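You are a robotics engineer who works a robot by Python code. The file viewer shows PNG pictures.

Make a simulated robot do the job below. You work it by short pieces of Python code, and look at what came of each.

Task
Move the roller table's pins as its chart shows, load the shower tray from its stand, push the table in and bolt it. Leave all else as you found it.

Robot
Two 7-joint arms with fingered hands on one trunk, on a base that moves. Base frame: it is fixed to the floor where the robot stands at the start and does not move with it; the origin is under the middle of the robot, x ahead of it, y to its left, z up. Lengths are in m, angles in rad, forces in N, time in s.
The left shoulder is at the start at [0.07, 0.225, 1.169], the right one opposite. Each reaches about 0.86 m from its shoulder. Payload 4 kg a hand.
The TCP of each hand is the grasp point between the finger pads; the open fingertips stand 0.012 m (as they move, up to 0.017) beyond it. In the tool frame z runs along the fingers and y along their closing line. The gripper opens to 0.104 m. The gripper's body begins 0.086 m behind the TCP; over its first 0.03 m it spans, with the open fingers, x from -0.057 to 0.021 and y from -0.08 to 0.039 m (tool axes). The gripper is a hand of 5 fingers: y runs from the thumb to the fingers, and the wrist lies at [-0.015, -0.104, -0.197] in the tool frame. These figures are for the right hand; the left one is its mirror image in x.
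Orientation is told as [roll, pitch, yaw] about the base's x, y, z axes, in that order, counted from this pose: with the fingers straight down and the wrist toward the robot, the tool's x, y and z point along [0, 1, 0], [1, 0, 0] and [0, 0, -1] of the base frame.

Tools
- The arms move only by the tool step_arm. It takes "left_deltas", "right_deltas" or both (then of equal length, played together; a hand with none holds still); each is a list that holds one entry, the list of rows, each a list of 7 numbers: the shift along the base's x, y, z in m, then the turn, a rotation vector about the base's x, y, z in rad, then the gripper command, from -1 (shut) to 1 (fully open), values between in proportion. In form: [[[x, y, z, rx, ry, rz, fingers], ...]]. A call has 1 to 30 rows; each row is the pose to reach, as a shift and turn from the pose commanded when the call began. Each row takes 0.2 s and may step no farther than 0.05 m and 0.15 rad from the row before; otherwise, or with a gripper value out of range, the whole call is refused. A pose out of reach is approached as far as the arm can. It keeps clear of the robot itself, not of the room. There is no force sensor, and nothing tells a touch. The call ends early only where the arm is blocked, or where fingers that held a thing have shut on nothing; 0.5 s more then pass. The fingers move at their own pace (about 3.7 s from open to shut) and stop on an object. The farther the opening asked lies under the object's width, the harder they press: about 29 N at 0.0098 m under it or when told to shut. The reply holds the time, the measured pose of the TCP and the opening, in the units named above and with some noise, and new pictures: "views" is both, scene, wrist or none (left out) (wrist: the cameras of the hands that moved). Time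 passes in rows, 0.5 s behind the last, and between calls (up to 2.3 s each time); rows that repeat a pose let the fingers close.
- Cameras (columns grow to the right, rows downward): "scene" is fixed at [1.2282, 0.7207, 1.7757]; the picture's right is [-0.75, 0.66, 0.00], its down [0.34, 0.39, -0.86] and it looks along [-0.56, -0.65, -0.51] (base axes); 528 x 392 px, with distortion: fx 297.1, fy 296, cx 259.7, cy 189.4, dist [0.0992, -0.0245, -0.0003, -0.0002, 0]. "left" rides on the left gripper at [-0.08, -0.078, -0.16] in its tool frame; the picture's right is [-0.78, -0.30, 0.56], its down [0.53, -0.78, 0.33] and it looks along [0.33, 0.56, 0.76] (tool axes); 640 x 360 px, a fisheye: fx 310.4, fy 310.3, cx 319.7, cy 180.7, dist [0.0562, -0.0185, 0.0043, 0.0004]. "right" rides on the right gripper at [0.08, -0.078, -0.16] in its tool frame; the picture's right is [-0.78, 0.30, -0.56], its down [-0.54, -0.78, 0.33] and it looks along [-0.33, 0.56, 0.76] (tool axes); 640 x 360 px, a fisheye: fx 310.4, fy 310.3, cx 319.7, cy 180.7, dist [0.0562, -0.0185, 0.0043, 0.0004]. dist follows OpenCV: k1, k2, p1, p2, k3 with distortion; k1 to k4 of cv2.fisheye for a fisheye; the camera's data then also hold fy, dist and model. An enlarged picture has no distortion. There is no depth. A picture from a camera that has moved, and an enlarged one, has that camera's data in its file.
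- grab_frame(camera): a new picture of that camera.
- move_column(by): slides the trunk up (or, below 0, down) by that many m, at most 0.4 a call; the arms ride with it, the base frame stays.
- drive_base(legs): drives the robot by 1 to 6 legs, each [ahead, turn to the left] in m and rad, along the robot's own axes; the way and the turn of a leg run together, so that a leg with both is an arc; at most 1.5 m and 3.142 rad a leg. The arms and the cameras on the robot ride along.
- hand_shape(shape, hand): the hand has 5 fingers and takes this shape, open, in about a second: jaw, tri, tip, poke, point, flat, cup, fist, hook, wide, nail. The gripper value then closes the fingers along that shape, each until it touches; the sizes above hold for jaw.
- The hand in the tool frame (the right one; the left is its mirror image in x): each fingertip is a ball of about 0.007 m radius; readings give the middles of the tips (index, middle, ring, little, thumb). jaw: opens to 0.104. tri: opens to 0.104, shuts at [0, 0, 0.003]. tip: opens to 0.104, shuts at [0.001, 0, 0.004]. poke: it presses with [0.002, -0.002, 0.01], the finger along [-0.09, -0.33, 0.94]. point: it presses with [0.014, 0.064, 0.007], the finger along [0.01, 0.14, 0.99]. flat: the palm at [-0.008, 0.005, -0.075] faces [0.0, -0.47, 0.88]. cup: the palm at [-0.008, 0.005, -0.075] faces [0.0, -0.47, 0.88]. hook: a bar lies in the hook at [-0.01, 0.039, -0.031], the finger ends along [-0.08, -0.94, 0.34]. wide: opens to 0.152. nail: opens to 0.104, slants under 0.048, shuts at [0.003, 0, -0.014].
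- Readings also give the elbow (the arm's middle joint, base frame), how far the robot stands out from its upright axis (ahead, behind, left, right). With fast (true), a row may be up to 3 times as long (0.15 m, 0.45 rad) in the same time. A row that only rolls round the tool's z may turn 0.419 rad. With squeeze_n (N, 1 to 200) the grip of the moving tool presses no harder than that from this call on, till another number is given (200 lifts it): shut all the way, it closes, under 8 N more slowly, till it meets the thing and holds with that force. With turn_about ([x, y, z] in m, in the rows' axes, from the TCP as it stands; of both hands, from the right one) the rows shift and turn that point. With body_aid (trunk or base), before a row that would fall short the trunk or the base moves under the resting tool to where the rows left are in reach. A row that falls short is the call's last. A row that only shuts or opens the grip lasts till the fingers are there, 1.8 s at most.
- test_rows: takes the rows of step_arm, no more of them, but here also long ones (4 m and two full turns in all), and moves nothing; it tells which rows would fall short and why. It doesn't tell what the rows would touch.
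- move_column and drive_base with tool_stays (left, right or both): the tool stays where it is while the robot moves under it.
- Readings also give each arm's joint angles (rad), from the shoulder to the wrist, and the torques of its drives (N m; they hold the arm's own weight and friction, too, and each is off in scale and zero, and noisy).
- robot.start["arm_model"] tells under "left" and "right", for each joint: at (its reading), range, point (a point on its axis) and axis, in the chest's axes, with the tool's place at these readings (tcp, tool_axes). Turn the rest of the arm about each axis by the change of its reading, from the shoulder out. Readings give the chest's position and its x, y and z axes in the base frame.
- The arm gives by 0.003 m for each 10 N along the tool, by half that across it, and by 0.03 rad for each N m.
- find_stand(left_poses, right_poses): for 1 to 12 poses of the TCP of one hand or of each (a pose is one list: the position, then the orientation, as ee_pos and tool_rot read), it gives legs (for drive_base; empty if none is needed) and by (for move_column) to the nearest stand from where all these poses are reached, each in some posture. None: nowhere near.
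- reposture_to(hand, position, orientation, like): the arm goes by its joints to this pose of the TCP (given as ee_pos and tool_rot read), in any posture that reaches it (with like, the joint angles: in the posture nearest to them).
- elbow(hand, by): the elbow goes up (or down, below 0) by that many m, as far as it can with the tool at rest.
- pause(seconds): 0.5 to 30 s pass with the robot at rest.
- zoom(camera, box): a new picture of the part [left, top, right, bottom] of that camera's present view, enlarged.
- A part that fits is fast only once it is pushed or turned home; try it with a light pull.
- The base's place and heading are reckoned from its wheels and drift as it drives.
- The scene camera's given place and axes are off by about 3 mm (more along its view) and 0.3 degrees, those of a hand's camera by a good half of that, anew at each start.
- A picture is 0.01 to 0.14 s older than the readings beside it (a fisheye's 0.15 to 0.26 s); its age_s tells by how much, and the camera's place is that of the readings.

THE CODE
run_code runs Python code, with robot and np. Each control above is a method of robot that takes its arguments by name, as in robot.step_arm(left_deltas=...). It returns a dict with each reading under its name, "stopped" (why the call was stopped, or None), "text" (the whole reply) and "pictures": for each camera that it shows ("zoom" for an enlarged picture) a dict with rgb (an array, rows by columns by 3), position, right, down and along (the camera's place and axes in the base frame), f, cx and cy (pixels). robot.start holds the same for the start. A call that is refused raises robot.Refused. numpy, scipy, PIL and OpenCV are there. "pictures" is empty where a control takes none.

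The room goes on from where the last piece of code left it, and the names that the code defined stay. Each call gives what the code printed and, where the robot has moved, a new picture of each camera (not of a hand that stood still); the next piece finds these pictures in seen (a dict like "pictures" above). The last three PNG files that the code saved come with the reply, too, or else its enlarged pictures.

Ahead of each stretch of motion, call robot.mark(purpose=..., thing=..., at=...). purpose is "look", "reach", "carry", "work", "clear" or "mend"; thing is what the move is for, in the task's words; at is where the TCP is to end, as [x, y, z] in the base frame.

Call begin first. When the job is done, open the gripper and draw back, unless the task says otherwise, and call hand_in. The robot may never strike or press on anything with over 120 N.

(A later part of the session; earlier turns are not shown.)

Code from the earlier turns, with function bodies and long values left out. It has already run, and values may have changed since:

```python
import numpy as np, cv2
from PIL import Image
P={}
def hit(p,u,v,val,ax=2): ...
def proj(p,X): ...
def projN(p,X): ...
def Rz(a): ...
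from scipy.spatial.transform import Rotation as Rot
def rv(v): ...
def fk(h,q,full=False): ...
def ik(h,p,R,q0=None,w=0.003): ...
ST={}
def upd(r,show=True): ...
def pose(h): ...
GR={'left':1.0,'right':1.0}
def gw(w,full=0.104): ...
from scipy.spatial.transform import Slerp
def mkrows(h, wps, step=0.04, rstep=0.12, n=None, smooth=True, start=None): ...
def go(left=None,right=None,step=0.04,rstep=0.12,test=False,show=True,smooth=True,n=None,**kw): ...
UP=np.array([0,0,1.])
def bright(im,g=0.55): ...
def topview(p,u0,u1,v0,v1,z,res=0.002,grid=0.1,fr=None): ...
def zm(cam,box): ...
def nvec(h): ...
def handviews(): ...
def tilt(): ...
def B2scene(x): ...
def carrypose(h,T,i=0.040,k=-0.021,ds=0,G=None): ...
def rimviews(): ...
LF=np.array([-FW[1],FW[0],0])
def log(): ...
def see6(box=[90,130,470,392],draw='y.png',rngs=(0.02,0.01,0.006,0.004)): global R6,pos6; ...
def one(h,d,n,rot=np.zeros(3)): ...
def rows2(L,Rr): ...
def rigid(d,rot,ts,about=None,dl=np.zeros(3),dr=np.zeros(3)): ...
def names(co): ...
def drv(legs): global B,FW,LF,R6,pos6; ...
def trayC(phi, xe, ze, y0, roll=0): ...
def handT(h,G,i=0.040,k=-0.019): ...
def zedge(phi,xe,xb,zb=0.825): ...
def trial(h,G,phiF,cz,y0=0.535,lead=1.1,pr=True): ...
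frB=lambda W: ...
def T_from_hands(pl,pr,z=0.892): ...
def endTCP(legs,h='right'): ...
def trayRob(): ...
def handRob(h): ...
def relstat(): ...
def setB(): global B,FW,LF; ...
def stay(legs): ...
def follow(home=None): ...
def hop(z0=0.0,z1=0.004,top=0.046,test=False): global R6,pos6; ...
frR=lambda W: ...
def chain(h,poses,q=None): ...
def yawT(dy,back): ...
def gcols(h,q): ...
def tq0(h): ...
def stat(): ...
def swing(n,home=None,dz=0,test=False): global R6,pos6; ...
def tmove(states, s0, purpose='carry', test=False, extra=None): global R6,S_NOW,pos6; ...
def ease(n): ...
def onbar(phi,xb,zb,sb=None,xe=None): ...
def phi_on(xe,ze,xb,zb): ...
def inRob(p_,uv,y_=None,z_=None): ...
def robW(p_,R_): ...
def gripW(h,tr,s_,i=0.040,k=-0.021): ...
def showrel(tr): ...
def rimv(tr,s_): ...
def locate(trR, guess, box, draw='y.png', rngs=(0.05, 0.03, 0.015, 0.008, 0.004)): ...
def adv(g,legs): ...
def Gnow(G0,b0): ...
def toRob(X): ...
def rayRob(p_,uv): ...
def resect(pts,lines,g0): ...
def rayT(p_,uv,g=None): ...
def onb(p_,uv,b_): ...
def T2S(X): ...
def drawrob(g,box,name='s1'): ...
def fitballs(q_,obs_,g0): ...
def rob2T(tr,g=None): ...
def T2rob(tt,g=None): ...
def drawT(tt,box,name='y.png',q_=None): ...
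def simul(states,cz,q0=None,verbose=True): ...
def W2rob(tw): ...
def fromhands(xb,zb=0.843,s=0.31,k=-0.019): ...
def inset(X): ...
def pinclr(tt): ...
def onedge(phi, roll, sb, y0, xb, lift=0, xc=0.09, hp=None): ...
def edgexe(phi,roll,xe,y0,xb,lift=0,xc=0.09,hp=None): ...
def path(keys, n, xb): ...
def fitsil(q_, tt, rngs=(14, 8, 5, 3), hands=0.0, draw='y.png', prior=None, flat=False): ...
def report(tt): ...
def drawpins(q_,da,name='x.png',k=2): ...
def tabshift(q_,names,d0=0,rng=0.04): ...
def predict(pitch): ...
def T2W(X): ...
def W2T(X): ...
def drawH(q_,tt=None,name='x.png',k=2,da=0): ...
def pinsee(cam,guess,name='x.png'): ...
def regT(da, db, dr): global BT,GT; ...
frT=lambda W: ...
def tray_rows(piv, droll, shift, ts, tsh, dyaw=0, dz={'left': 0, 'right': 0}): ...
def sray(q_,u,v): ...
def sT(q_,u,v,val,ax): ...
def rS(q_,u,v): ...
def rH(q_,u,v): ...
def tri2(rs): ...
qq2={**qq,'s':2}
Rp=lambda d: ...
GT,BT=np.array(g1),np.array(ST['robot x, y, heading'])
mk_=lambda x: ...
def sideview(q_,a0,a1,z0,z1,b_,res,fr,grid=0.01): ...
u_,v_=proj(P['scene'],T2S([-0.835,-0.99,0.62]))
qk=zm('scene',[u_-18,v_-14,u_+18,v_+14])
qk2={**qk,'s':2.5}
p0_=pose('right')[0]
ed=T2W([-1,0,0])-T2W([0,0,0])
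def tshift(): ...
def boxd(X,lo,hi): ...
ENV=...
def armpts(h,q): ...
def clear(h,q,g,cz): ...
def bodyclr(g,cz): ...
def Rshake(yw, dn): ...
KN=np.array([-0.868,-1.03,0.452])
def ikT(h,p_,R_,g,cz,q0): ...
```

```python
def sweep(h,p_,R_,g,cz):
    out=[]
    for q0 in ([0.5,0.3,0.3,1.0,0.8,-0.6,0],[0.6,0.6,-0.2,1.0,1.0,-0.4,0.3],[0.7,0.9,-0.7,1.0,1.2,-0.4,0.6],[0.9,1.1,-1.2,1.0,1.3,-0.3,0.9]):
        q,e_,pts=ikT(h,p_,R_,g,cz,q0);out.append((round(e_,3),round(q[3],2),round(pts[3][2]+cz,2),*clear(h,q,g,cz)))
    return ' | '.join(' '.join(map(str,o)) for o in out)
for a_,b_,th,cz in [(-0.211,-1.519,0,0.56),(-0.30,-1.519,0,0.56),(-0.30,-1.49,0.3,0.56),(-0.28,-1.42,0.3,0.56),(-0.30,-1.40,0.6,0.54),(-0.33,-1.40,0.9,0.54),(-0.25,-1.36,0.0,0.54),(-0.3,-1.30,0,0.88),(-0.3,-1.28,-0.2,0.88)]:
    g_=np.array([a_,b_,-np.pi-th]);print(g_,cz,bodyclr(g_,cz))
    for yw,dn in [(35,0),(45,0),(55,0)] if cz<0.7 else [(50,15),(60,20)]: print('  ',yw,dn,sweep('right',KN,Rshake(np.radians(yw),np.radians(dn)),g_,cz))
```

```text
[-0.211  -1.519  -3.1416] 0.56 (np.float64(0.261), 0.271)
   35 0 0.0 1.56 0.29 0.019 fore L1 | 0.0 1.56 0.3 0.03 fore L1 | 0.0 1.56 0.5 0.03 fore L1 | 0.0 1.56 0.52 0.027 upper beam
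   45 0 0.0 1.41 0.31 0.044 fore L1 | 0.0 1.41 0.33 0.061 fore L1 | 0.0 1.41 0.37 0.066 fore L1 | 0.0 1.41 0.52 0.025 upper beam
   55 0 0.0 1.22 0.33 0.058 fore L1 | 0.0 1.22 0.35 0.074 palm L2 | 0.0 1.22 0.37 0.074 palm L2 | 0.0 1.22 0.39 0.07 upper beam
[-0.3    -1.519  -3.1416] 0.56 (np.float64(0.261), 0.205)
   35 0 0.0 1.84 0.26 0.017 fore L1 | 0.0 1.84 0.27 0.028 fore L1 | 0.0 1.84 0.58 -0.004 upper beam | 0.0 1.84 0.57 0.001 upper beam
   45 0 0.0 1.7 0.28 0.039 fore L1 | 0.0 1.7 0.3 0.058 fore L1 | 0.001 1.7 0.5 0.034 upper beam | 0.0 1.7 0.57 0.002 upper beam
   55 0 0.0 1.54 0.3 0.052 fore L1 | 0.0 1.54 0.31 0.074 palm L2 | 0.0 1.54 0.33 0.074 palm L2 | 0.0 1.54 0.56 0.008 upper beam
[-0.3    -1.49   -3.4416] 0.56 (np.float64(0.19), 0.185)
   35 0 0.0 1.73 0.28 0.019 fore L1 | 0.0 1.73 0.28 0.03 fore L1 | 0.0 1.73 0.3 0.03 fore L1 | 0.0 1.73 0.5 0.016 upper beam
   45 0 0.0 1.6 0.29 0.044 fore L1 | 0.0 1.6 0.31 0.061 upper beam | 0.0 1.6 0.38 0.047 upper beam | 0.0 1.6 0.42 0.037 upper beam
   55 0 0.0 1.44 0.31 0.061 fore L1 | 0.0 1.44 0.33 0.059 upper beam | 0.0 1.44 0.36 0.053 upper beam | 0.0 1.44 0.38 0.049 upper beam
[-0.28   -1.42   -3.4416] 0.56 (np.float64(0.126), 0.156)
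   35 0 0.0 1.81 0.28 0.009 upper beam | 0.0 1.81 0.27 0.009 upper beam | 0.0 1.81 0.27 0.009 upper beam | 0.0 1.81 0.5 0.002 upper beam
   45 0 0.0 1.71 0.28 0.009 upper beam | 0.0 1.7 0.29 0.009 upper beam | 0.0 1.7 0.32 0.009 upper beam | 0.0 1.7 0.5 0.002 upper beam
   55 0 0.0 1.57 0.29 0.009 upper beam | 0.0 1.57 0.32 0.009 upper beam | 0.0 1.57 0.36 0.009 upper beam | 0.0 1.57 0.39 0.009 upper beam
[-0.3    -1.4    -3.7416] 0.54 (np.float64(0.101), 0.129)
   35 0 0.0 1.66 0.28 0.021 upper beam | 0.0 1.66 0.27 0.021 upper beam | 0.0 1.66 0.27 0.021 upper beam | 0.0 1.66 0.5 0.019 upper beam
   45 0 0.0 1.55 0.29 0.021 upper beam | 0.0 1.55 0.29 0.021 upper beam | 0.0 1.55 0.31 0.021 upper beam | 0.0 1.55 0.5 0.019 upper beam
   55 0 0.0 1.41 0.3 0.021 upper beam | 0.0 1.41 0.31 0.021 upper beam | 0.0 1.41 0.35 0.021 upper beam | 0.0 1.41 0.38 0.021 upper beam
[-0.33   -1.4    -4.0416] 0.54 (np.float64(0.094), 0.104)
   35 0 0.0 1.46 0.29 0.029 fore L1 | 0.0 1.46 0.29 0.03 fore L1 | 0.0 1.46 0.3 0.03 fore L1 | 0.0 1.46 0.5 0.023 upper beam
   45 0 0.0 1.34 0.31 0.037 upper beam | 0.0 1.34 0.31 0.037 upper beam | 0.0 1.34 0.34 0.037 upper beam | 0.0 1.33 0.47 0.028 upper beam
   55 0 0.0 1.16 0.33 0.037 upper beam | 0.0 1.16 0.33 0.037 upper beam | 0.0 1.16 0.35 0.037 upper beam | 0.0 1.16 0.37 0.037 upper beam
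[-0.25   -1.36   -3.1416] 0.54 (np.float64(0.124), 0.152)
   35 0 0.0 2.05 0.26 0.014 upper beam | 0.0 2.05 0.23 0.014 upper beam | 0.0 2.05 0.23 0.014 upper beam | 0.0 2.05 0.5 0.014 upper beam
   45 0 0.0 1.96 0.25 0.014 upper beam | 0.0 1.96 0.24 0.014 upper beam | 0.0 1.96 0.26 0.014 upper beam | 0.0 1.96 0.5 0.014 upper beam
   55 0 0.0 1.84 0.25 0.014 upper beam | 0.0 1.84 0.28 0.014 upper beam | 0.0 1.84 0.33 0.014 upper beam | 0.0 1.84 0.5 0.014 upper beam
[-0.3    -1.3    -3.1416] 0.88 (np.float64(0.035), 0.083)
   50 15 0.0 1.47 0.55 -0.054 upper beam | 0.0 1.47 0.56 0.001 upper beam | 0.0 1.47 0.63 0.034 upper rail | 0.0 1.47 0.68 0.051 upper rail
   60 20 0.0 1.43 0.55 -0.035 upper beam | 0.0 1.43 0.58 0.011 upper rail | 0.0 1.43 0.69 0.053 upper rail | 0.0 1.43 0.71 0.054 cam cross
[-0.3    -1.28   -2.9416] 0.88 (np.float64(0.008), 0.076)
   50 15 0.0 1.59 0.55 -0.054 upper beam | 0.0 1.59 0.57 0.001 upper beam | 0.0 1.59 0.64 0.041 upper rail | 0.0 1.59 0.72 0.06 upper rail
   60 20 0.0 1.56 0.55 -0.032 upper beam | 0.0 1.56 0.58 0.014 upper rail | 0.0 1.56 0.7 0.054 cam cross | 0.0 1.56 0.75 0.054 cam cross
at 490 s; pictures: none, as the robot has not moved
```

```python
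g=Gnow(GT,BT)
def Rrob(az,dn=0):
    # handshake orientation in the robot's frame; az: the hand's axis (wrist to TCP), degrees to the left
    return Rz(np.pi)@Rshake(np.radians(az+27.8),np.radians(dn))
def simpath(wps,q,cz,g,start,h='right',n=30,show=3):
    rows=mkrows(h,[(w[0],w[1],None) for w in wps],0.04,0.12,n,True,start=start);out=[]
    for i,r_ in enumerate(rows):
        p_=start[0]+r_[:3];R_=rv(np.array(r_[3:6]))@start[1];q,e_,pts=ik(h,p_-[0,0,cz],R_,q);c_=clear(h,q,g,cz)
        tips=np.array([[0.006,0.04,0.003],[-0.043,0.04,-0.019],[0,-0.04,0.002],[0,0.06,-0.03]])@R_.T+p_;X=tips@Rz(g[2]).T+[g[0],g[1],0];tc=min(boxd(X,*b).min() for b in ENV.values())-0.01
        if i%show==show-1: print(i,p_.round(2),q.round(2),round(e_,3),'elbow',(pts[3]+[0,0,cz]).round(2),c_,'tips',round(tc,3))
    return q
p_,R_=handRob('right');cz=1.302
tuck=(np.array([0.45,-0.17,cz-0.21]),Rrob(-10))
w1=[(p_-R_[:,2]*0.07,R_),(p_+[-0.13,0.03,0.09],Slerp([0,1],Rot.from_matrix([R_,tuck[1]]))(0.15).as_matrix()),tuck]
q1_=simpath(w1,np.array(ST['right_joint angles']),cz,g,(p_,R_),n=18)
print([(z_,clear('right',q1_,g,z_),clear('left',np.array(ST['left_joint angles']),g,z_)) for z_ in (1.1,1.0,0.9,0.8,0.7,0.63)])
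cz=0.63
w2=[(np.array([0.35,-0.32,0.42]),Rrob(-40)),(np.array([0.35,-0.50,0.43]),Rrob(-35)),(np.array([0.47,-0.58,0.445]),Rrob(-5)),(np.array([0.58,-0.56,0.45]),Rrob(22)),(np.array([0.657,-0.49,0.45]),Rrob(22)),(np.array([0.657,-0.49,0.51]),Rrob(22))]
q2_=simpath(w2,q1_,cz,g,(np.array([0.45,-0.17,cz-0.21]),tuck[1]),show=2)
P['left']=robot.grab_frame(camera='left')['pictures']['left']
print('console edge',W2T(hit(P['left'],343,52,0.985)),W2T(hit(P['left'],522,358,0.80)),W2T(P['left']['position']))
```

```text
2 [ 0.59 -0.32  1.03] [-0.04  0.62 -0.06  1.98 -0.02 -0.47  0.69] 0.0 elbow [ 0.08 -0.42  1.03] (0.057, 'palm', 'handle') tips 0.024
5 [ 0.52 -0.29  1.07] [-0.26  0.4   0.09  2.25 -0.05 -0.52  0.8 ] 0.0 elbow [ 0.01 -0.36  1.  ] (0.129, 'palm', 'handle') tips 0.077
8 [ 0.5  -0.26  1.07] [-0.31  0.12  0.1   2.3  -0.1  -0.45  0.89] 0.0 elbow [-0.01 -0.27  0.98] (0.146, 'palm', 'handle') tips 0.095
11 [ 0.48 -0.23  1.08] [-0.38 -0.17  0.08  2.33 -0.13 -0.34  0.97] 0.0 elbow [-0.03 -0.17  0.99] (0.163, 'palm', 'handle') tips 0.112
14 [ 0.47 -0.2   1.09] [-0.48 -0.35 -0.02  2.34 -0.49 -0.23  1.45] 0.0 elbow [-0.06 -0.11  1.02] (0.181, 'palm', 'handle') tips 0.13
17 [ 0.45 -0.17  1.09] [-0.55 -0.35 -0.2   2.32 -1.26 -0.31  2.39] 0.0 elbow [-0.08 -0.11  1.03] (0.196, 'palm', 'handle') tips 0.144
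[(1.1, (0.191, 'palm', 'handle'), (0.082, 'palm', 'console')), (1.0, (0.158, 'palm', 'beam'), (0.082, 'palm', 'console')), (0.9, (0.141, 'palm', 'beam'), (0.082, 'palm', 'console')), (0.8, (0.116, 'upper', 'rail'), (0.082, 'palm', 'console')), (0.7, (0.088, 'upper', 'beam'), (0.082, 'palm', 'console')), (0.63, (0.088, 'upper', 'beam'), (0.082, 'palm', 'console'))]
1 [ 0.43 -0.21  0.42] [-0.62 -0.35 -0.18  2.37 -1.5  -0.38  2.64] 0.0 elbow [-0.09 -0.11  0.37] (0.088, 'upper', 'beam') tips 0.108
3 [ 0.39 -0.26  0.42] [-0.69 -0.35 -0.15  2.41 -1.66 -0.49  2.83] 0.0 elbow [-0.11 -0.11  0.38] (0.088, 'upper', 'beam') tips 0.091
5 [ 0.36 -0.31  0.42] [-0.73 -0.35 -0.08  2.44 -1.71 -0.6   2.93] 0.0 elbow [-0.12 -0.11  0.39] (0.088, 'upper', 'beam') tips 0.092
7 [ 0.35 -0.36  0.42] [-0.7  -0.28  0.11  2.46 -1.48 -0.57  2.86] 0.003 elbow [-0.12 -0.14  0.37] (0.088, 'upper', 'beam') tips 0.098
9 [ 0.35 -0.42  0.43] [-0.69 -0.07  0.3   2.46 -1.12 -0.6   2.77] 0.001 elbow [-0.12 -0.21  0.36] (0.088, 'upper', 'beam') tips 0.085
11 [ 0.35 -0.48  0.43] [-0.71  0.13  0.47  2.41 -0.88 -0.6   2.79] 0.0 elbow [-0.13 -0.28  0.37] (0.081, 'cam', 'beam') tips 0.085
13 [ 0.38 -0.52  0.43] [-0.73  0.34  0.58  2.29 -0.69 -0.51  2.85] 0.0 elbow [-0.12 -0.35  0.39] (0.067, 'upper', 'beam') tips 0.071
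15 [ 0.42 -0.54  0.44] [-0.72  0.56  0.64  2.11 -0.56 -0.33  2.92] 0.0 elbow [-0.1  -0.41  0.41] (0.05, 'upper', 'beam') tips 0.063
17 [ 0.46 -0.57  0.44] [-0.67  0.74  0.65  1.89 -0.46 -0.09  2.95] 0.0 elbow [-0.06 -0.46  0.44] (0.037, 'upper', 'beam') tips 0.078
19 [ 0.5  -0.57  0.45] [-0.55  0.89  0.57  1.68 -0.39  0.13  2.95] 0.0 elbow [-0.02 -0.49  0.45] (0.026, 'upper', 'beam') tips 0.084
21 [ 0.54 -0.57  0.45] [-0.34  1.01  0.38  1.46 -0.35  0.35  2.95] 0.0 elbow [ 0.03 -0.51  0.46] (0.017, 'upper', 'beam') tips 0.081
23 [ 0.58 -0.56  0.45] [ 0.01  1.08  0.06  1.21 -0.33  0.58  2.95] 0.0 elbow [ 0.09 -0.52  0.48] (0.011, 'upper', 'beam') tips 0.08
25 [ 0.62 -0.52  0.45] [ 0.21  1.05 -0.13  1.21 -0.34  0.48  2.95] 0.0 elbow [ 0.12 -0.51  0.47] (0.014, 'upper', 'beam') tips 0.044
27 [ 0.66 -0.49  0.47] [ 0.36  1.07 -0.32  1.23 -0.3   0.38  2.95] 0.0 elbow [ 0.15 -0.51  0.48] (0.01, 'upper', 'beam') tips 0.009
29 [ 0.66 -0.49  0.51] [ 0.45  1.19 -0.45  1.3  -0.16  0.32  2.95] 0.0 elbow [ 0.14 -0.53  0.52] (-0.009, 'upper', 'beam') tips 0.008
console edge [-1.2923 -1.7009  0.985 ] [-0.6992 -1.6926  0.8   ] [-0.63   -1.6746  1.1847]
at 491 s; pictures: none, as the robot has not moved
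```

```python
print('console corners',sT(qq2,535,165,-1.697,1),sT(qq2,755,35,-1.697,1))
qc=zm('scene',[225,35,345,150]);Image.fromarray(bright(qc['rgb'],0.6)).resize((1320,982),Image.LANCZOS).save('a.png')
u_,v_=proj(P['scene'],T2S([g[0]-0.3,g[1],0.8]));drawrob(g,[u_-80,v_-60,u_+80,v_+60])
ENV['console']=([-1.4,-2.4,0],[sT(qq2,535,165,-1.697,1)[0]+0.02,-1.69,0.99])
p_,R_=handRob('right');cz=1.302
for tk,az in [([0.46,-0.20,-0.22],25),([0.44,-0.22,-0.22],20)]:
    cz=1.302;tuck=(np.array(tk)+[0,0,cz],Rrob(az))
    w1=[(p_-R_[:,2]*0.07,R_),(p_+[-0.13,0.03,0.09],Slerp([0,1],Rot.from_matrix([R_,tuck[1]]))(0.15).as_matrix()),tuck]
    q1_=simpath(w1,np.array(ST['right_joint angles']),cz,g,(p_,R_),n=18)
    print([(z_,clear('right',q1_,g,z_)) for z_ in (1.1,1.0,0.9,0.8,0.7,0.63)])
    cz=0.63
    w2=[(np.array([0.37,-0.32,0.42]),Rrob(10)),(np.array([0.37,-0.50,0.43]),Rrob(-5)),(np.array([0.47,-0.57,0.445]),Rrob(10)),(np.array([0.58,-0.56,0.45]),Rrob(22)),(np.array([0.657,-0.49,0.45]),Rrob(22)),(np.array([0.657,-0.49,0.51]),Rrob(22))]
    q2_=simpath(w2,q1_,cz,g,(np.array(tk)+[0,0,cz],tuck[1]),show=3)
```

```text
console corners [-0.6891 -1.697   0.811 ] [-1.2157 -1.697   1.0104]
2 [ 0.59 -0.32  1.03] [-0.03  0.65 -0.08  1.97  0.01 -0.47  0.69] 0.0 elbow [ 0.08 -0.42  1.04] (0.054, 'palm', 'handle') tips 0.023
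5 [ 0.52 -0.29  1.06] [-0.25  0.64  0.08  2.23  0.16 -0.54  0.83] 0.0 elbow [ 0.02 -0.42  1.04] (0.123, 'palm', 'handle') tips 0.072
8 [ 0.51 -0.27  1.07] [-0.3   0.58  0.11  2.25  0.31 -0.48  0.96] 0.0 elbow [ 0.01 -0.41  1.03] (0.131, 'palm', 'handle') tips 0.082
11 [ 0.49 -0.24  1.07] [-0.35  0.51  0.12  2.26  0.45 -0.41  1.07] 0.0 elbow [-0.01 -0.39  1.03] (0.138, 'palm', 'handle') tips 0.088
14 [ 0.47 -0.22  1.08] [-0.41  0.44  0.1   2.27  0.59 -0.32  1.18] 0.0 elbow [-0.03 -0.37  1.02] (0.146, 'palm', 'handle') tips 0.099
17 [ 0.46 -0.2   1.08] [-0.45  0.38  0.06  2.26  0.69 -0.23  1.26] 0.0 elbow [-0.04 -0.35  1.02] (0.154, 'palm', 'handle') tips 0.111
[(1.1, (0.03, 'upper', 'rail')), (1.0, (-0.018, 'upper', 'beam')), (0.9, (-0.024, 'upper', 'beam')), (0.8, (0.015, 'upper', 'beam')), (0.7, (0.057, 'upper', 'beam')), (0.63, (0.071, 'upper', 'beam'))]
2 [ 0.42 -0.25  0.41] [-0.64  0.38  0.2   2.34  0.72 -0.14  1.28] 0.0 elbow [-0.1  -0.35  0.37] (0.067, 'upper', 'beam') tips 0.057
5 [ 0.38 -0.31  0.42] [-0.87  0.38  0.38  2.38  0.77 -0.    1.33] 0.0 elbow [-0.15 -0.35  0.42] (0.063, 'upper', 'beam') tips 0.05
8 [ 0.37 -0.38  0.42] [-0.94  0.42  0.54  2.32  0.84  0.05  1.4 ] 0.0 elbow [-0.16 -0.37  0.44] (0.058, 'upper', 'beam') tips 0.049
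11 [ 0.37 -0.46  0.43] [-0.93  0.46  0.67  2.21  0.9   0.06  1.46] 0.0 elbow [-0.15 -0.38  0.44] (0.054, 'upper', 'beam') tips 0.069
14 [ 0.4  -0.52  0.43] [-0.96  0.69  0.71  2.02  0.95  0.15  1.58] 0.0 elbow [-0.12 -0.44  0.48] (0.026, 'upper', 'beam') tips 0.071
17 [ 0.46 -0.56  0.44] [-1.08  1.12  0.67  1.7   0.93  0.42  1.9 ] 0.0 elbow [-0.04 -0.53  0.55] (-0.026, 'upper', 'beam') tips 0.074
20 [ 0.53 -0.56  0.45] [-1.06  1.53  0.44  1.42  1.1   0.7   2.01] 0.0 elbow [ 0.07 -0.56  0.61] (-0.054, 'upper', 'beam') tips 0.08
23 [ 0.6  -0.54  0.45] [-1.1   2.04  0.    1.26  1.63  1.05  2.02] 0.009 elbow [ 0.21 -0.52  0.68] (-0.054, 'upper', 'beam') tips 0.077
26 [ 0.65 -0.5   0.46] [-1.1   2.19  0.    1.32  1.82  1.    1.94] 0.019 elbow [ 0.25 -0.49  0.7 ] (-0.054, 'upper', 'beam') tips 0.014
29 [ 0.66 -0.49  0.51] [-1.02  2.22 -0.03  1.31  1.8   0.98  2.02] 0.0 elbow [ 0.25 -0.49  0.72] (-0.054, 'upper', 'beam') tips 0.008
2 [ 0.59 -0.32  1.03] [-0.03  0.65 -0.08  1.97  0.01 -0.47  0.69] 0.0 elbow [ 0.08 -0.42  1.04] (0.054, 'palm', 'handle') tips 0.023
5 [ 0.52 -0.29  1.06] [-0.26  0.61  0.09  2.23  0.13 -0.53  0.83] 0.0 elbow [ 0.02 -0.42  1.04] (0.125, 'palm', 'handle') tips 0.073
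8 [ 0.5  -0.27  1.07] [-0.34  0.54  0.14  2.27  0.27 -0.47  0.96] 0.0 elbow [-0.   -0.4   1.03] (0.138, 'palm', 'handle') tips 0.088
11 [ 0.48 -0.26  1.07] [-0.41  0.45  0.16  2.29  0.41 -0.39  1.08] 0.0 elbow [-0.03 -0.37  1.02] (0.151, 'palm', 'handle') tips 0.101
14 [ 0.46 -0.24  1.08] [-0.48  0.37  0.16  2.31  0.54 -0.3   1.19] 0.0 elbow [-0.06 -0.35  1.02] (0.166, 'palm', 'handle') tips 0.118
17 [ 0.44 -0.22  1.08] [-0.55  0.31  0.12  2.32  0.64 -0.21  1.27] 0.0 elbow [-0.08 -0.33  1.02] (0.179, 'palm', 'handle') tips 0.133
[(1.1, (0.048, 'upper', 'rail')), (1.0, (0.003, 'upper', 'beam')), (0.9, (-0.003, 'upper', 'beam')), (0.8, (0.028, 'upper', 'beam')), (0.7, (0.062, 'upper', 'beam')), (0.63, (0.075, 'upper', 'beam'))]
2 [ 0.41 -0.27  0.41] [-0.72  0.35  0.26  2.37  0.69 -0.11  1.31] 0.0 elbow [-0.12 -0.34  0.39] (0.069, 'upper', 'beam') tips 0.044
5 [ 0.37 -0.33  0.42] [-0.91  0.38  0.43  2.37  0.76  0.02  1.37] 0.0 elbow [-0.16 -0.36  0.43] (0.061, 'upper', 'beam') tips 0.048
8 [ 0.37 -0.4   0.42] [-0.94  0.42  0.57  2.29  0.83  0.05  1.44] 0.0 elbow [-0.16 -0.37  0.44] (0.057, 'upper', 'beam') tips 0.05
11 [ 0.37 -0.48  0.43] [-0.93  0.47  0.69  2.18  0.88  0.06  1.5 ] 0.0 elbow [-0.15 -0.39  0.44] (0.053, 'upper', 'beam') tips 0.081
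14 [ 0.41 -0.53  0.44] [-0.97  0.77  0.71  1.97  0.93  0.19  1.65] 0.0 elbow [-0.11 -0.46  0.49] (0.015, 'upper', 'beam') tips 0.067
17 [ 0.47 -0.56  0.44] [-1.07  1.17  0.65  1.66  0.9   0.45  1.95] 0.0 elbow [-0.03 -0.53  0.56] (-0.029, 'upper', 'beam') tips 0.077
20 [ 0.54 -0.56  0.45] [-1.08  1.59  0.41  1.38  1.15  0.74  2.01] 0.0 elbow [ 0.09 -0.55  0.62] (-0.054, 'upper', 'beam') tips 0.079
23 [ 0.6  -0.54  0.45] [-1.1   2.05  0.    1.27  1.64  1.05  2.02] 0.01 elbow [ 0.21 -0.52  0.68] (-0.054, 'upper', 'beam') tips 0.073
26 [ 0.65 -0.49  0.46] [-1.1   2.19  0.    1.32  1.82  1.    1.94] 0.019 elbow [ 0.25 -0.49  0.7 ] (-0.054, 'upper', 'beam') tips 0.013
29 [ 0.66 -0.49  0.51] [-1.02  2.22 -0.03  1.31  1.8   0.99  2.02] 0.0 elbow [ 0.25 -0.49  0.72] (-0.054, 'upper', 'beam') tips 0.008
at 491 s; pictures: a.png, s1.png
```

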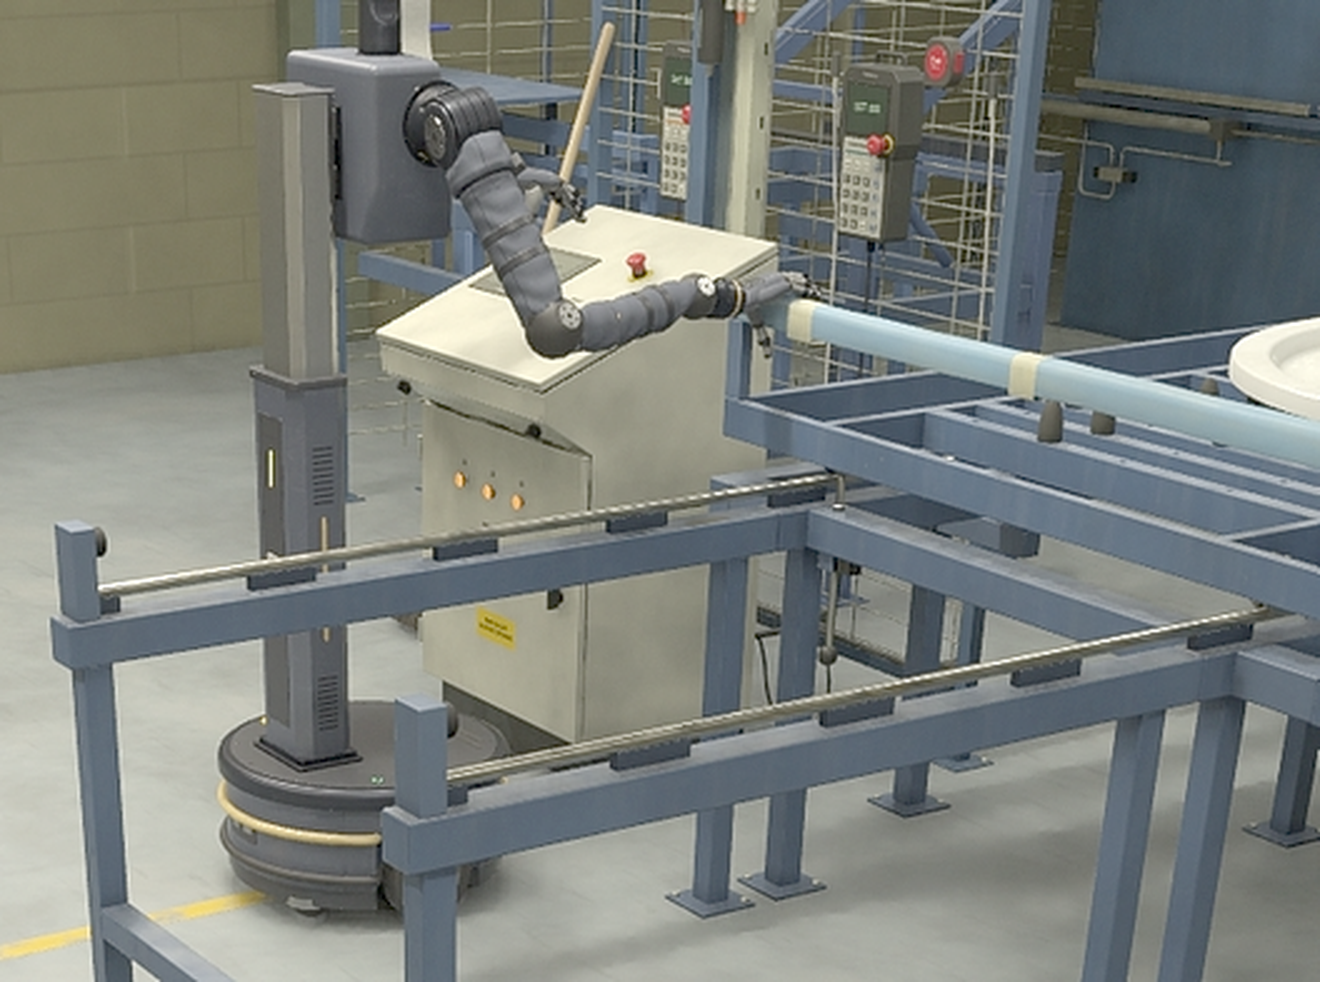

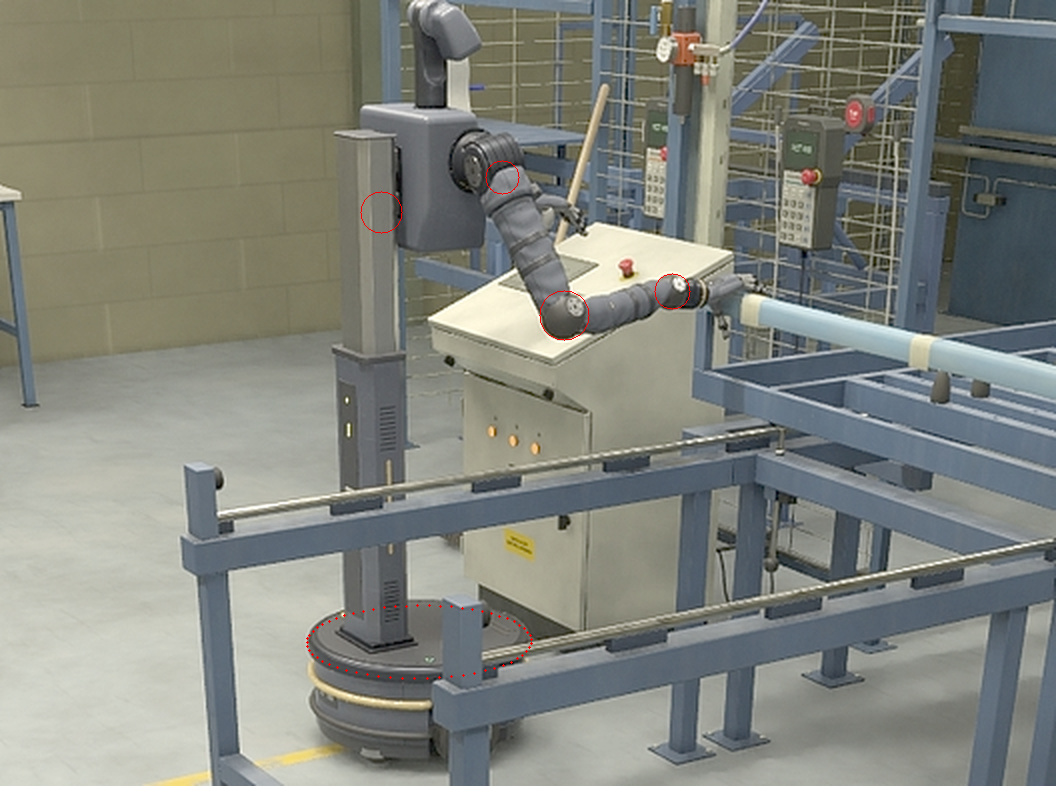

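```python
RK=Rshake(np.radians(55),np.radians(20));PRE=np.array([-0.725,-0.95,0.515])
p_,R_=handRob('right')
for a_,b_,th,cz in [(-0.33,-1.29,0,0.93),(-0.34,-1.30,0.25,0.96),(-0.30,-1.29,0,0.92)]:
    g_=np.array([a_,b_,-np.pi-th]);print(g_,cz,bodyclr(g_,cz))
    pre=T2rob((PRE,RK),g_);kn=T2rob((KN,RK),g_)
    w1=[(p_-R_[:,2]*0.07,R_),(p_+[-0.13,0.0,0.06],Slerp([0,1],Rot.from_matrix([R_,pre[1]]))(0.1).as_matrix()),(pre[0]+[0,0,1.302-cz],pre[1])]
    q1_=simpath(w1,np.array(ST['right_joint angles']),1.302,g,(p_,R_),n=20,show=4)
    print([(round(z_,2),clear('right',q1_,g_,z_)) for z_ in np.linspace(1.3,cz,5)])
    q2_=simpath([kn,(kn[0]+[0,0,0.06],kn[1])],q1_,cz,g_,pre,n=12,show=2)
p_,R_=handRob('left')
for end,Re_ in [([0.30,0.27,0.93],Rp(10)),([0.33,0.22,0.95],Rz(-0.3)@Rp(10))]:
    qL=simpath([(np.array(end),Re_)],np.array(ST['left_joint angles']),1.302,g,(p_,R_),h='left',n=20,show=4);print(clear('left',qL,np.array([-0.33,-1.29,-np.pi]),0.93))
```

```text
[-0.33   -1.29   -3.1416] 0.93 (np.float64(0.045), 0.051)
3 [ 0.57 -0.33  1.03] [-0.12  0.67 -0.03  2.02  0.02 -0.47  0.71] 0.0 elbow [ 0.06 -0.43  1.04] (0.07, 'palm', 'handle') tips 0.019
7 [ 0.5  -0.33  1.01] [-0.38  0.66  0.14  2.13  0.21 -0.42  0.86] 0.0 elbow [-0.01 -0.43  1.05] (0.116, 'palm', 'handle') tips 0.056
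11 [ 0.46 -0.33  0.96] [-0.53  0.69  0.17  2.06  0.45 -0.26  1.01] 0.0 elbow [-0.04 -0.44  1.08] (0.145, 'palm', 'handle') tips 0.091
15 [ 0.43 -0.34  0.92] [-0.66  0.82  0.09  1.93  0.7  -0.01  1.2 ] 0.0 elbow [-0.05 -0.47  1.11] (0.162, 'palm', 'rail') tips 0.127
19 [ 0.39 -0.34  0.89] [-0.67  0.99 -0.13  1.78  0.81  0.29  1.49] 0.0 elbow [-0.03 -0.5   1.15] (0.109, 'palm', 'rail') tips 0.089
[(np.float64(1.3), (0.094, 'palm', 'handle')), (np.float64(1.21), (0.099, 'palm', 'handle')), (np.float64(1.12), (0.113, 'palm', 'cross')), (np.float64(1.02), (0.112, 'palm', 'cross')), (np.float64(0.93), (0.108, 'upper', 'rail'))]
1 [ 0.42 -0.33  0.5 ] [-0.53  0.93 -0.22  1.74  0.79  0.24  1.48] 0.0 elbow [-0.01 -0.49  0.75] (0.101, 'upper', 'rail') tips 0.075
3 [ 0.46 -0.31  0.49] [-0.35  0.86 -0.32  1.65  0.76  0.18  1.47] 0.0 elbow [ 0.01 -0.47  0.72] (0.092, 'upper', 'rail') tips 0.061
5 [ 0.49 -0.29  0.47] [-0.2   0.79 -0.41  1.56  0.74  0.14  1.46] 0.0 elbow [ 0.04 -0.45  0.69] (0.085, 'upper', 'rail') tips 0.054
7 [ 0.52 -0.27  0.46] [-0.06  0.72 -0.49  1.45  0.72  0.12  1.46] 0.0 elbow [ 0.07 -0.44  0.68] (0.07, 'cam', 'cross') tips 0.02
9 [ 0.54 -0.26  0.48] [-0.05  0.7  -0.44  1.5   0.71  0.04  1.45] 0.0 elbow [ 0.07 -0.43  0.67] (0.054, 'cam', 'cross') tips 0.01
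11 [ 0.54 -0.26  0.51] [-0.1   0.7  -0.34  1.62  0.7  -0.07  1.45] 0.0 elbow [ 0.06 -0.43  0.67] (0.054, 'cam', 'cross') tips 0.01
[-0.34   -1.3    -3.3916] 0.96 (np.float64(0.028), 0.045)
3 [ 0.57 -0.33  1.03] [-0.11  0.69 -0.03  2.02  0.04 -0.48  0.71] 0.0 elbow [ 0.06 -0.43  1.05] (0.069, 'palm', 'handle') tips 0.019
7 [ 0.51 -0.31  1.  ] [-0.31  0.72  0.05  2.1   0.25 -0.44  0.85] 0.0 elbow [ 0.01 -0.44  1.06] (0.099, 'palm', 'handle') tips 0.042
11 [ 0.49 -0.29  0.95] [-0.34  0.77 -0.04  1.98  0.51 -0.3   0.97] 0.0 elbow [ 0.01 -0.46  1.07] (0.105, 'palm', 'handle') tips 0.057
15 [ 0.48 -0.27  0.9 ] [-0.26  0.92 -0.33  1.81  0.8  -0.03  1.13] 0.0 elbow [ 0.04 -0.48  1.1 ] (0.117, 'palm', 'handle') tips 0.071
19 [ 0.46 -0.24  0.86] [ 0.01  1.02 -0.83  1.6   0.8   0.3   1.53] 0.0 elbow [ 0.09 -0.5   1.12] (0.1, 'palm', 'rail') tips 0.085
[(np.float64(1.3), (0.094, 'palm', 'handle')), (np.float64(1.22), (0.102, 'palm', 'table')), (np.float64(1.13), (0.112, 'palm', 'cross')), (np.float64(1.04), (0.113, 'palm', 'cross')), (np.float64(0.96), (0.126, 'upper', 'rail'))]
1 [ 0.48 -0.22  0.5 ] [ 0.09  0.93 -0.87  1.54  0.77  0.26  1.54] 0.0 elbow [ 0.1  -0.48  0.75] (0.12, 'upper', 'rail') tips 0.075
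3 [ 0.51 -0.2   0.49] [ 0.19  0.83 -0.92  1.44  0.74  0.23  1.54] 0.0 elbow [ 0.13 -0.46  0.73] (0.11, 'palm', 'cross') tips 0.061
5 [ 0.54 -0.17  0.47] [ 0.29  0.72 -0.98  1.31  0.72  0.22  1.56] 0.0 elbow [ 0.15 -0.43  0.71] (0.101, 'cam', 'cross') tips 0.054
7 [ 0.57 -0.14  0.46] [ 0.38  0.61 -1.04  1.17  0.7   0.23  1.58] 0.0 elbow [ 0.18 -0.4   0.7 ] (0.07, 'cam', 'cross') tips 0.02
9 [ 0.58 -0.13  0.48] [ 0.38  0.61 -0.99  1.23  0.71  0.15  1.55] 0.0 elbow [ 0.18 -0.4   0.7 ] (0.054, 'cam', 'cross') tips 0.01
11 [ 0.58 -0.13  0.51] [ 0.33  0.64 -0.88  1.37  0.71  0.04  1.53] 0.0 elbow [ 0.17 -0.41  0.71] (0.054, 'cam', 'cross') tips 0.01
[-0.3    -1.29   -3.1416] 0.92 (np.float64(0.043), 0.079)
3 [ 0.57 -0.33  1.03] [-0.12  0.67 -0.03  2.02  0.02 -0.47  0.71] 0.0 elbow [ 0.06 -0.43  1.04] (0.07, 'palm', 'handle') tips 0.019
7 [ 0.51 -0.33  1.01] [-0.36  0.67  0.13  2.12  0.21 -0.43  0.86] 0.0 elbow [-0.   -0.43  1.05] (0.111, 'palm', 'handle') tips 0.05
11 [ 0.48 -0.33  0.97] [-0.48  0.7   0.15  2.04  0.46 -0.29  1.01] 0.0 elbow [-0.03 -0.44  1.07] (0.13, 'palm', 'handle') tips 0.077
15 [ 0.45 -0.34  0.93] [-0.58  0.83  0.07  1.92  0.72 -0.06  1.19] 0.0 elbow [-0.03 -0.47  1.1 ] (0.157, 'palm', 'handle') tips 0.105
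19 [ 0.42 -0.34  0.9 ] [-0.57  1.01 -0.17  1.77  0.87  0.24  1.47] 0.0 elbow [-0.01 -0.5   1.14] (0.119, 'palm', 'rail') tips 0.099
[(np.float64(1.3), (0.094, 'palm', 'handle')), (np.float64(1.2), (0.097, 'palm', 'handle')), (np.float64(1.11), (0.112, 'palm', 'table')), (np.float64(1.02), (0.112, 'palm', 'cross')), (np.float64(0.92), (0.099, 'upper', 'rail'))]
1 [ 0.45 -0.33  0.5 ] [-0.42  0.95 -0.26  1.72  0.84  0.18  1.46] 0.0 elbow [ 0.01 -0.49  0.73] (0.092, 'upper', 'rail') tips 0.075
3 [ 0.49 -0.31  0.49] [-0.25  0.87 -0.36  1.63  0.81  0.13  1.45] 0.0 elbow [ 0.03 -0.47  0.7 ] (0.084, 'upper', 'rail') tips 0.061
5 [ 0.52 -0.29  0.47] [-0.09  0.8  -0.46  1.52  0.79  0.1   1.45] 0.0 elbow [ 0.07 -0.46  0.68] (0.077, 'upper', 'rail') tips 0.054
7 [ 0.55 -0.27  0.46] [ 0.04  0.73 -0.55  1.41  0.77  0.1   1.45] 0.0 elbow [ 0.1  -0.44  0.67] (0.07, 'cam', 'cross') tips 0.02
9 [ 0.57 -0.26  0.48] [ 0.05  0.7  -0.49  1.46  0.76  0.01  1.44] 0.0 elbow [ 0.1  -0.43  0.66] (0.054, 'cam', 'cross') tips 0.01
11 [ 0.57 -0.26  0.51] [ 0.    0.7  -0.38  1.57  0.74 -0.1   1.44] 0.0 elbow [ 0.09 -0.43  0.66] (0.054, 'cam', 'cross') tips 0.01
3 [0.5  0.24 1.04] [ 0.37  1.   -0.62  2.31  0.25 -1.23  1.02] 0.0 elbow [0.15 0.5  1.13] (0.084, 'palm', 'console') tips 0.021
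7 [0.45 0.25 1.01] [ 0.18  1.11 -0.61  2.42  0.16 -1.19  1.14] 0.0 elbow [0.11 0.52 1.15] (0.063, 'palm', 'console') tips 0.017
11 [0.4  0.26 0.98] [-0.01  1.22 -0.61  2.46  0.04 -1.1   1.27] 0.01 elbow [0.08 0.53 1.18] (0.058, 'palm', 'console') tips 0.011
15 [0.35 0.26 0.95] [-0.26  1.3  -0.59  2.46 -0.17 -1.    1.44] 0.023 elbow [0.06 0.54 1.2 ] (0.079, 'palm', 'console') tips 0.051
19 [0.3  0.27 0.93] [-0.5   1.35 -0.57  2.46 -0.41 -0.97  1.62] 0.025 elbow [0.04 0.54 1.22] (0.123, 'palm', 'console') tips 0.095
(0.074, 'palm', 'console')
3 [0.51 0.23 1.04] [ 0.4   0.99 -0.63  2.3   0.29 -1.2   0.97] 0.0 elbow [0.16 0.49 1.13] (0.088, 'palm', 'console') tips 0.025
7 [0.46 0.23 1.02] [ 0.27  1.09 -0.64  2.39  0.26 -1.13  1.01] 0.0 elbow [0.13 0.51 1.15] (0.068, 'palm', 'console') tips 0.025
11 [0.42 0.23 0.99] [ 0.12  1.19 -0.65  2.46  0.18 -1.04  1.07] 0.0 elbow [0.1  0.53 1.17] (0.062, 'palm', 'console') tips 0.0
15 [0.37 0.22 0.97] [-0.03  1.26 -0.65  2.46  0.09 -0.91  1.11] 0.016 elbow [0.08 0.53 1.19] (0.063, 'palm', 'console') tips 0.033
19 [0.33 0.22 0.95] [-0.22  1.3  -0.63  2.46 -0.05 -0.8   1.16] 0.023 elbow [0.06 0.54 1.2 ] (0.086, 'palm', 'console') tips 0.067
(0.112, 'palm', 'console')
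at 491 s; pictures: none, as the robot has not moved
```

```python
GB=np.array([-0.335,-1.312,-np.pi-0.23]);CZB=0.96
pre=T2rob((PRE+[0.01,0,0.01],RK),GB)
p_,R_=handRob('right')
wr=[(*robW(p_-R_[:,2]*0.07,R_),1.0),(*robW(p_+[-0.13,0.0,0.06],Slerp([0,1],Rot.from_matrix([R_,pre[1]]))(0.1).as_matrix()),1.0),(*robW(pre[0]+[0,0,1.302-CZB],pre[1]),gw(0.066))]
wl=[(*robW(np.array([0.28,0.25,0.82]),Rp(5)),None)]
r=go(left=wl,right=wr,test=True,n=22)
if 'every row' in r['text']:
    robot.mark(purpose="reach",thing="bolt's knob",at=[float(x) for x in wr[-1][0]])
    go(left=wl,right=wr,n=22);log();print([toRob(ST[h+'_elbow']) for h in GR],ST['stands out'],tshift())
    Image.fromarray(bright(zm('scene',[225,35,345,150])['rgb'],0.6)).resize((1056,786),Image.LANCZOS).save('a.png')
```

```text
22 every row is in reach
left fingertips at the last pose, as now bent (base frame): [[-2.076, -3.05, 0.822], [-2.081, -3.067, 0.822], [-2.083, -3.083, 0.826], [-2.08, -3.099, 0.843], [-1.963, -3.074, 0.814]]
right fingertips at the last pose, as now bent (base frame): [[-2.165, -2.503, 0.866], [-2.161, -2.501, 0.85], [-2.155, -2.495, 0.836], [-2.137, -2.479, 0.827], [-2.066, -2.562, 0.88]]
t 495.5 stopped None base [-1.7043, -2.8611, 2.987] chest [-1.7016, -2.8618, 1.301]
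left [-2.0188, -3.066, 0.8216] [-0.001, -0.085, 2.989] w 0.1009 elbow [-1.8025, -3.3586, 1.1406] q [-0.391, 1.08, -0.768, 2.264, -0.442, -0.962, 1.47] tq [1.27, 4.87, 2.87, 5.04, -0.57, 0.17, 0.06]
right [-2.113, -2.5306, 0.87] [1.263, 0.163, 2.583] w 0.0675 elbow [-1.7061, -2.3439, 1.1366] q [0.005, 1.087, -0.834, 1.637, 0.869, 0.328, 1.517] tq [4.84, 16.87, 4.1, 4.08, 0.02, 1.3, -0.18]
[array([0.0204, 0.5067, 1.1406]), array([ 0.0814, -0.5108,  1.1366])] [0.509, 0.27, 0.587, 0.585] {'H1': (-1.2796, 0.88), 'H2': (-1.2818, 0.91), 'H3': (-1.2833, 0.95)}
at 496 s; pictures: scene, right, left, a.png
```

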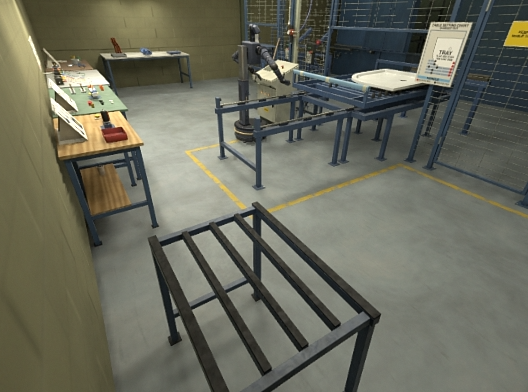

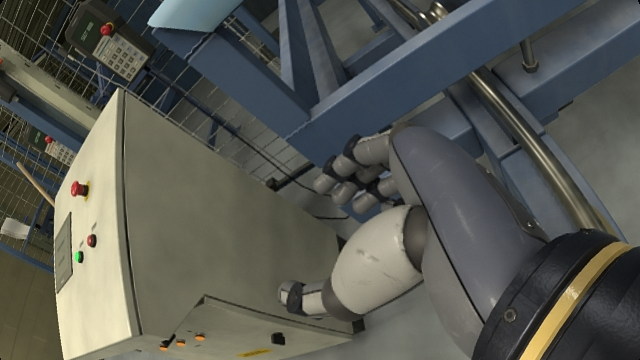

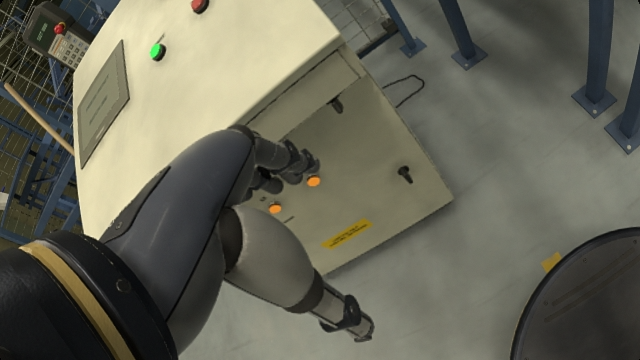

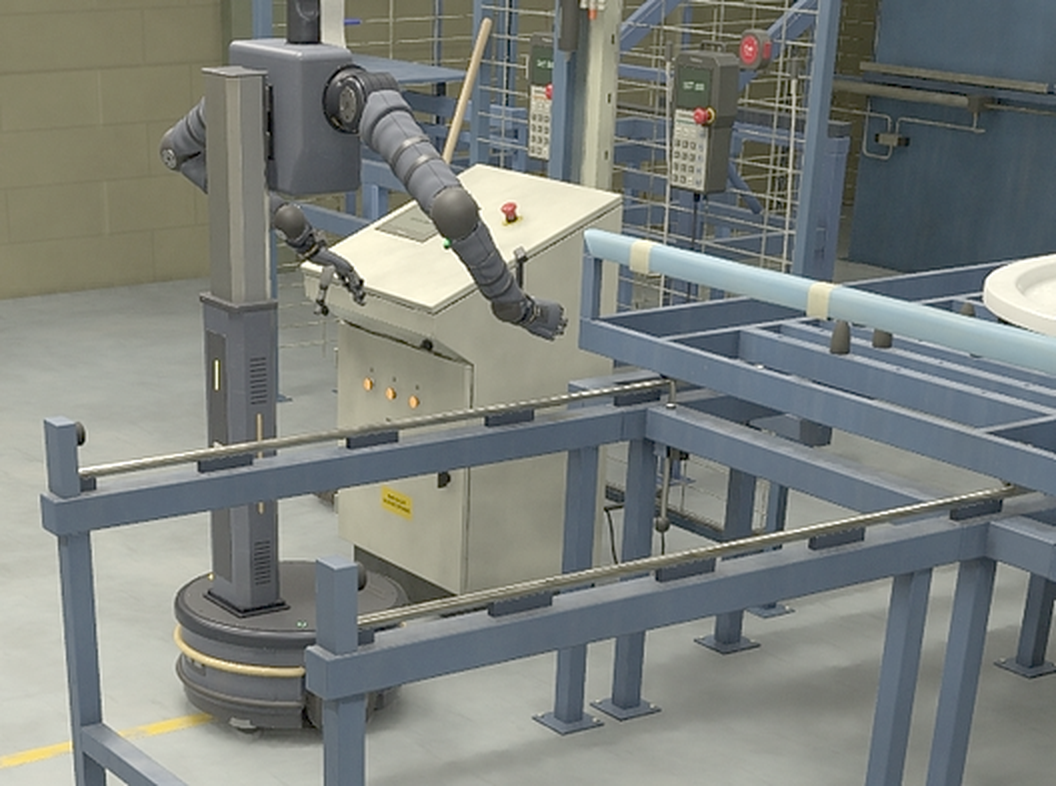

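```python
qr=zm('right',[380,0,640,260]);QR1=qr;GQ1=(np.array(GT),np.array(BT))
Image.fromarray(bright(topview(qr,-1.05,-0.5,-1.3,-0.85,0.692,res=0.0006,grid=0.05,fr=T2W),0.55)).save('a.png')
Image.fromarray(bright(qr['rgb'],0.55)).resize((1100,1100),Image.LANCZOS).save('b.png')
ql=zm('left',[430,0,640,200]);Image.fromarray(bright(topview(ql,-1.05,-0.5,-1.45,-0.95,0.008,res=0.001,grid=0.05,fr=T2W),0.55)).save('c.png');print(W2T(qr['position']))
```

```text
[-0.5643 -1.1588  1.0062]
at 496 s; pictures: a.png, b.png, c.png
```

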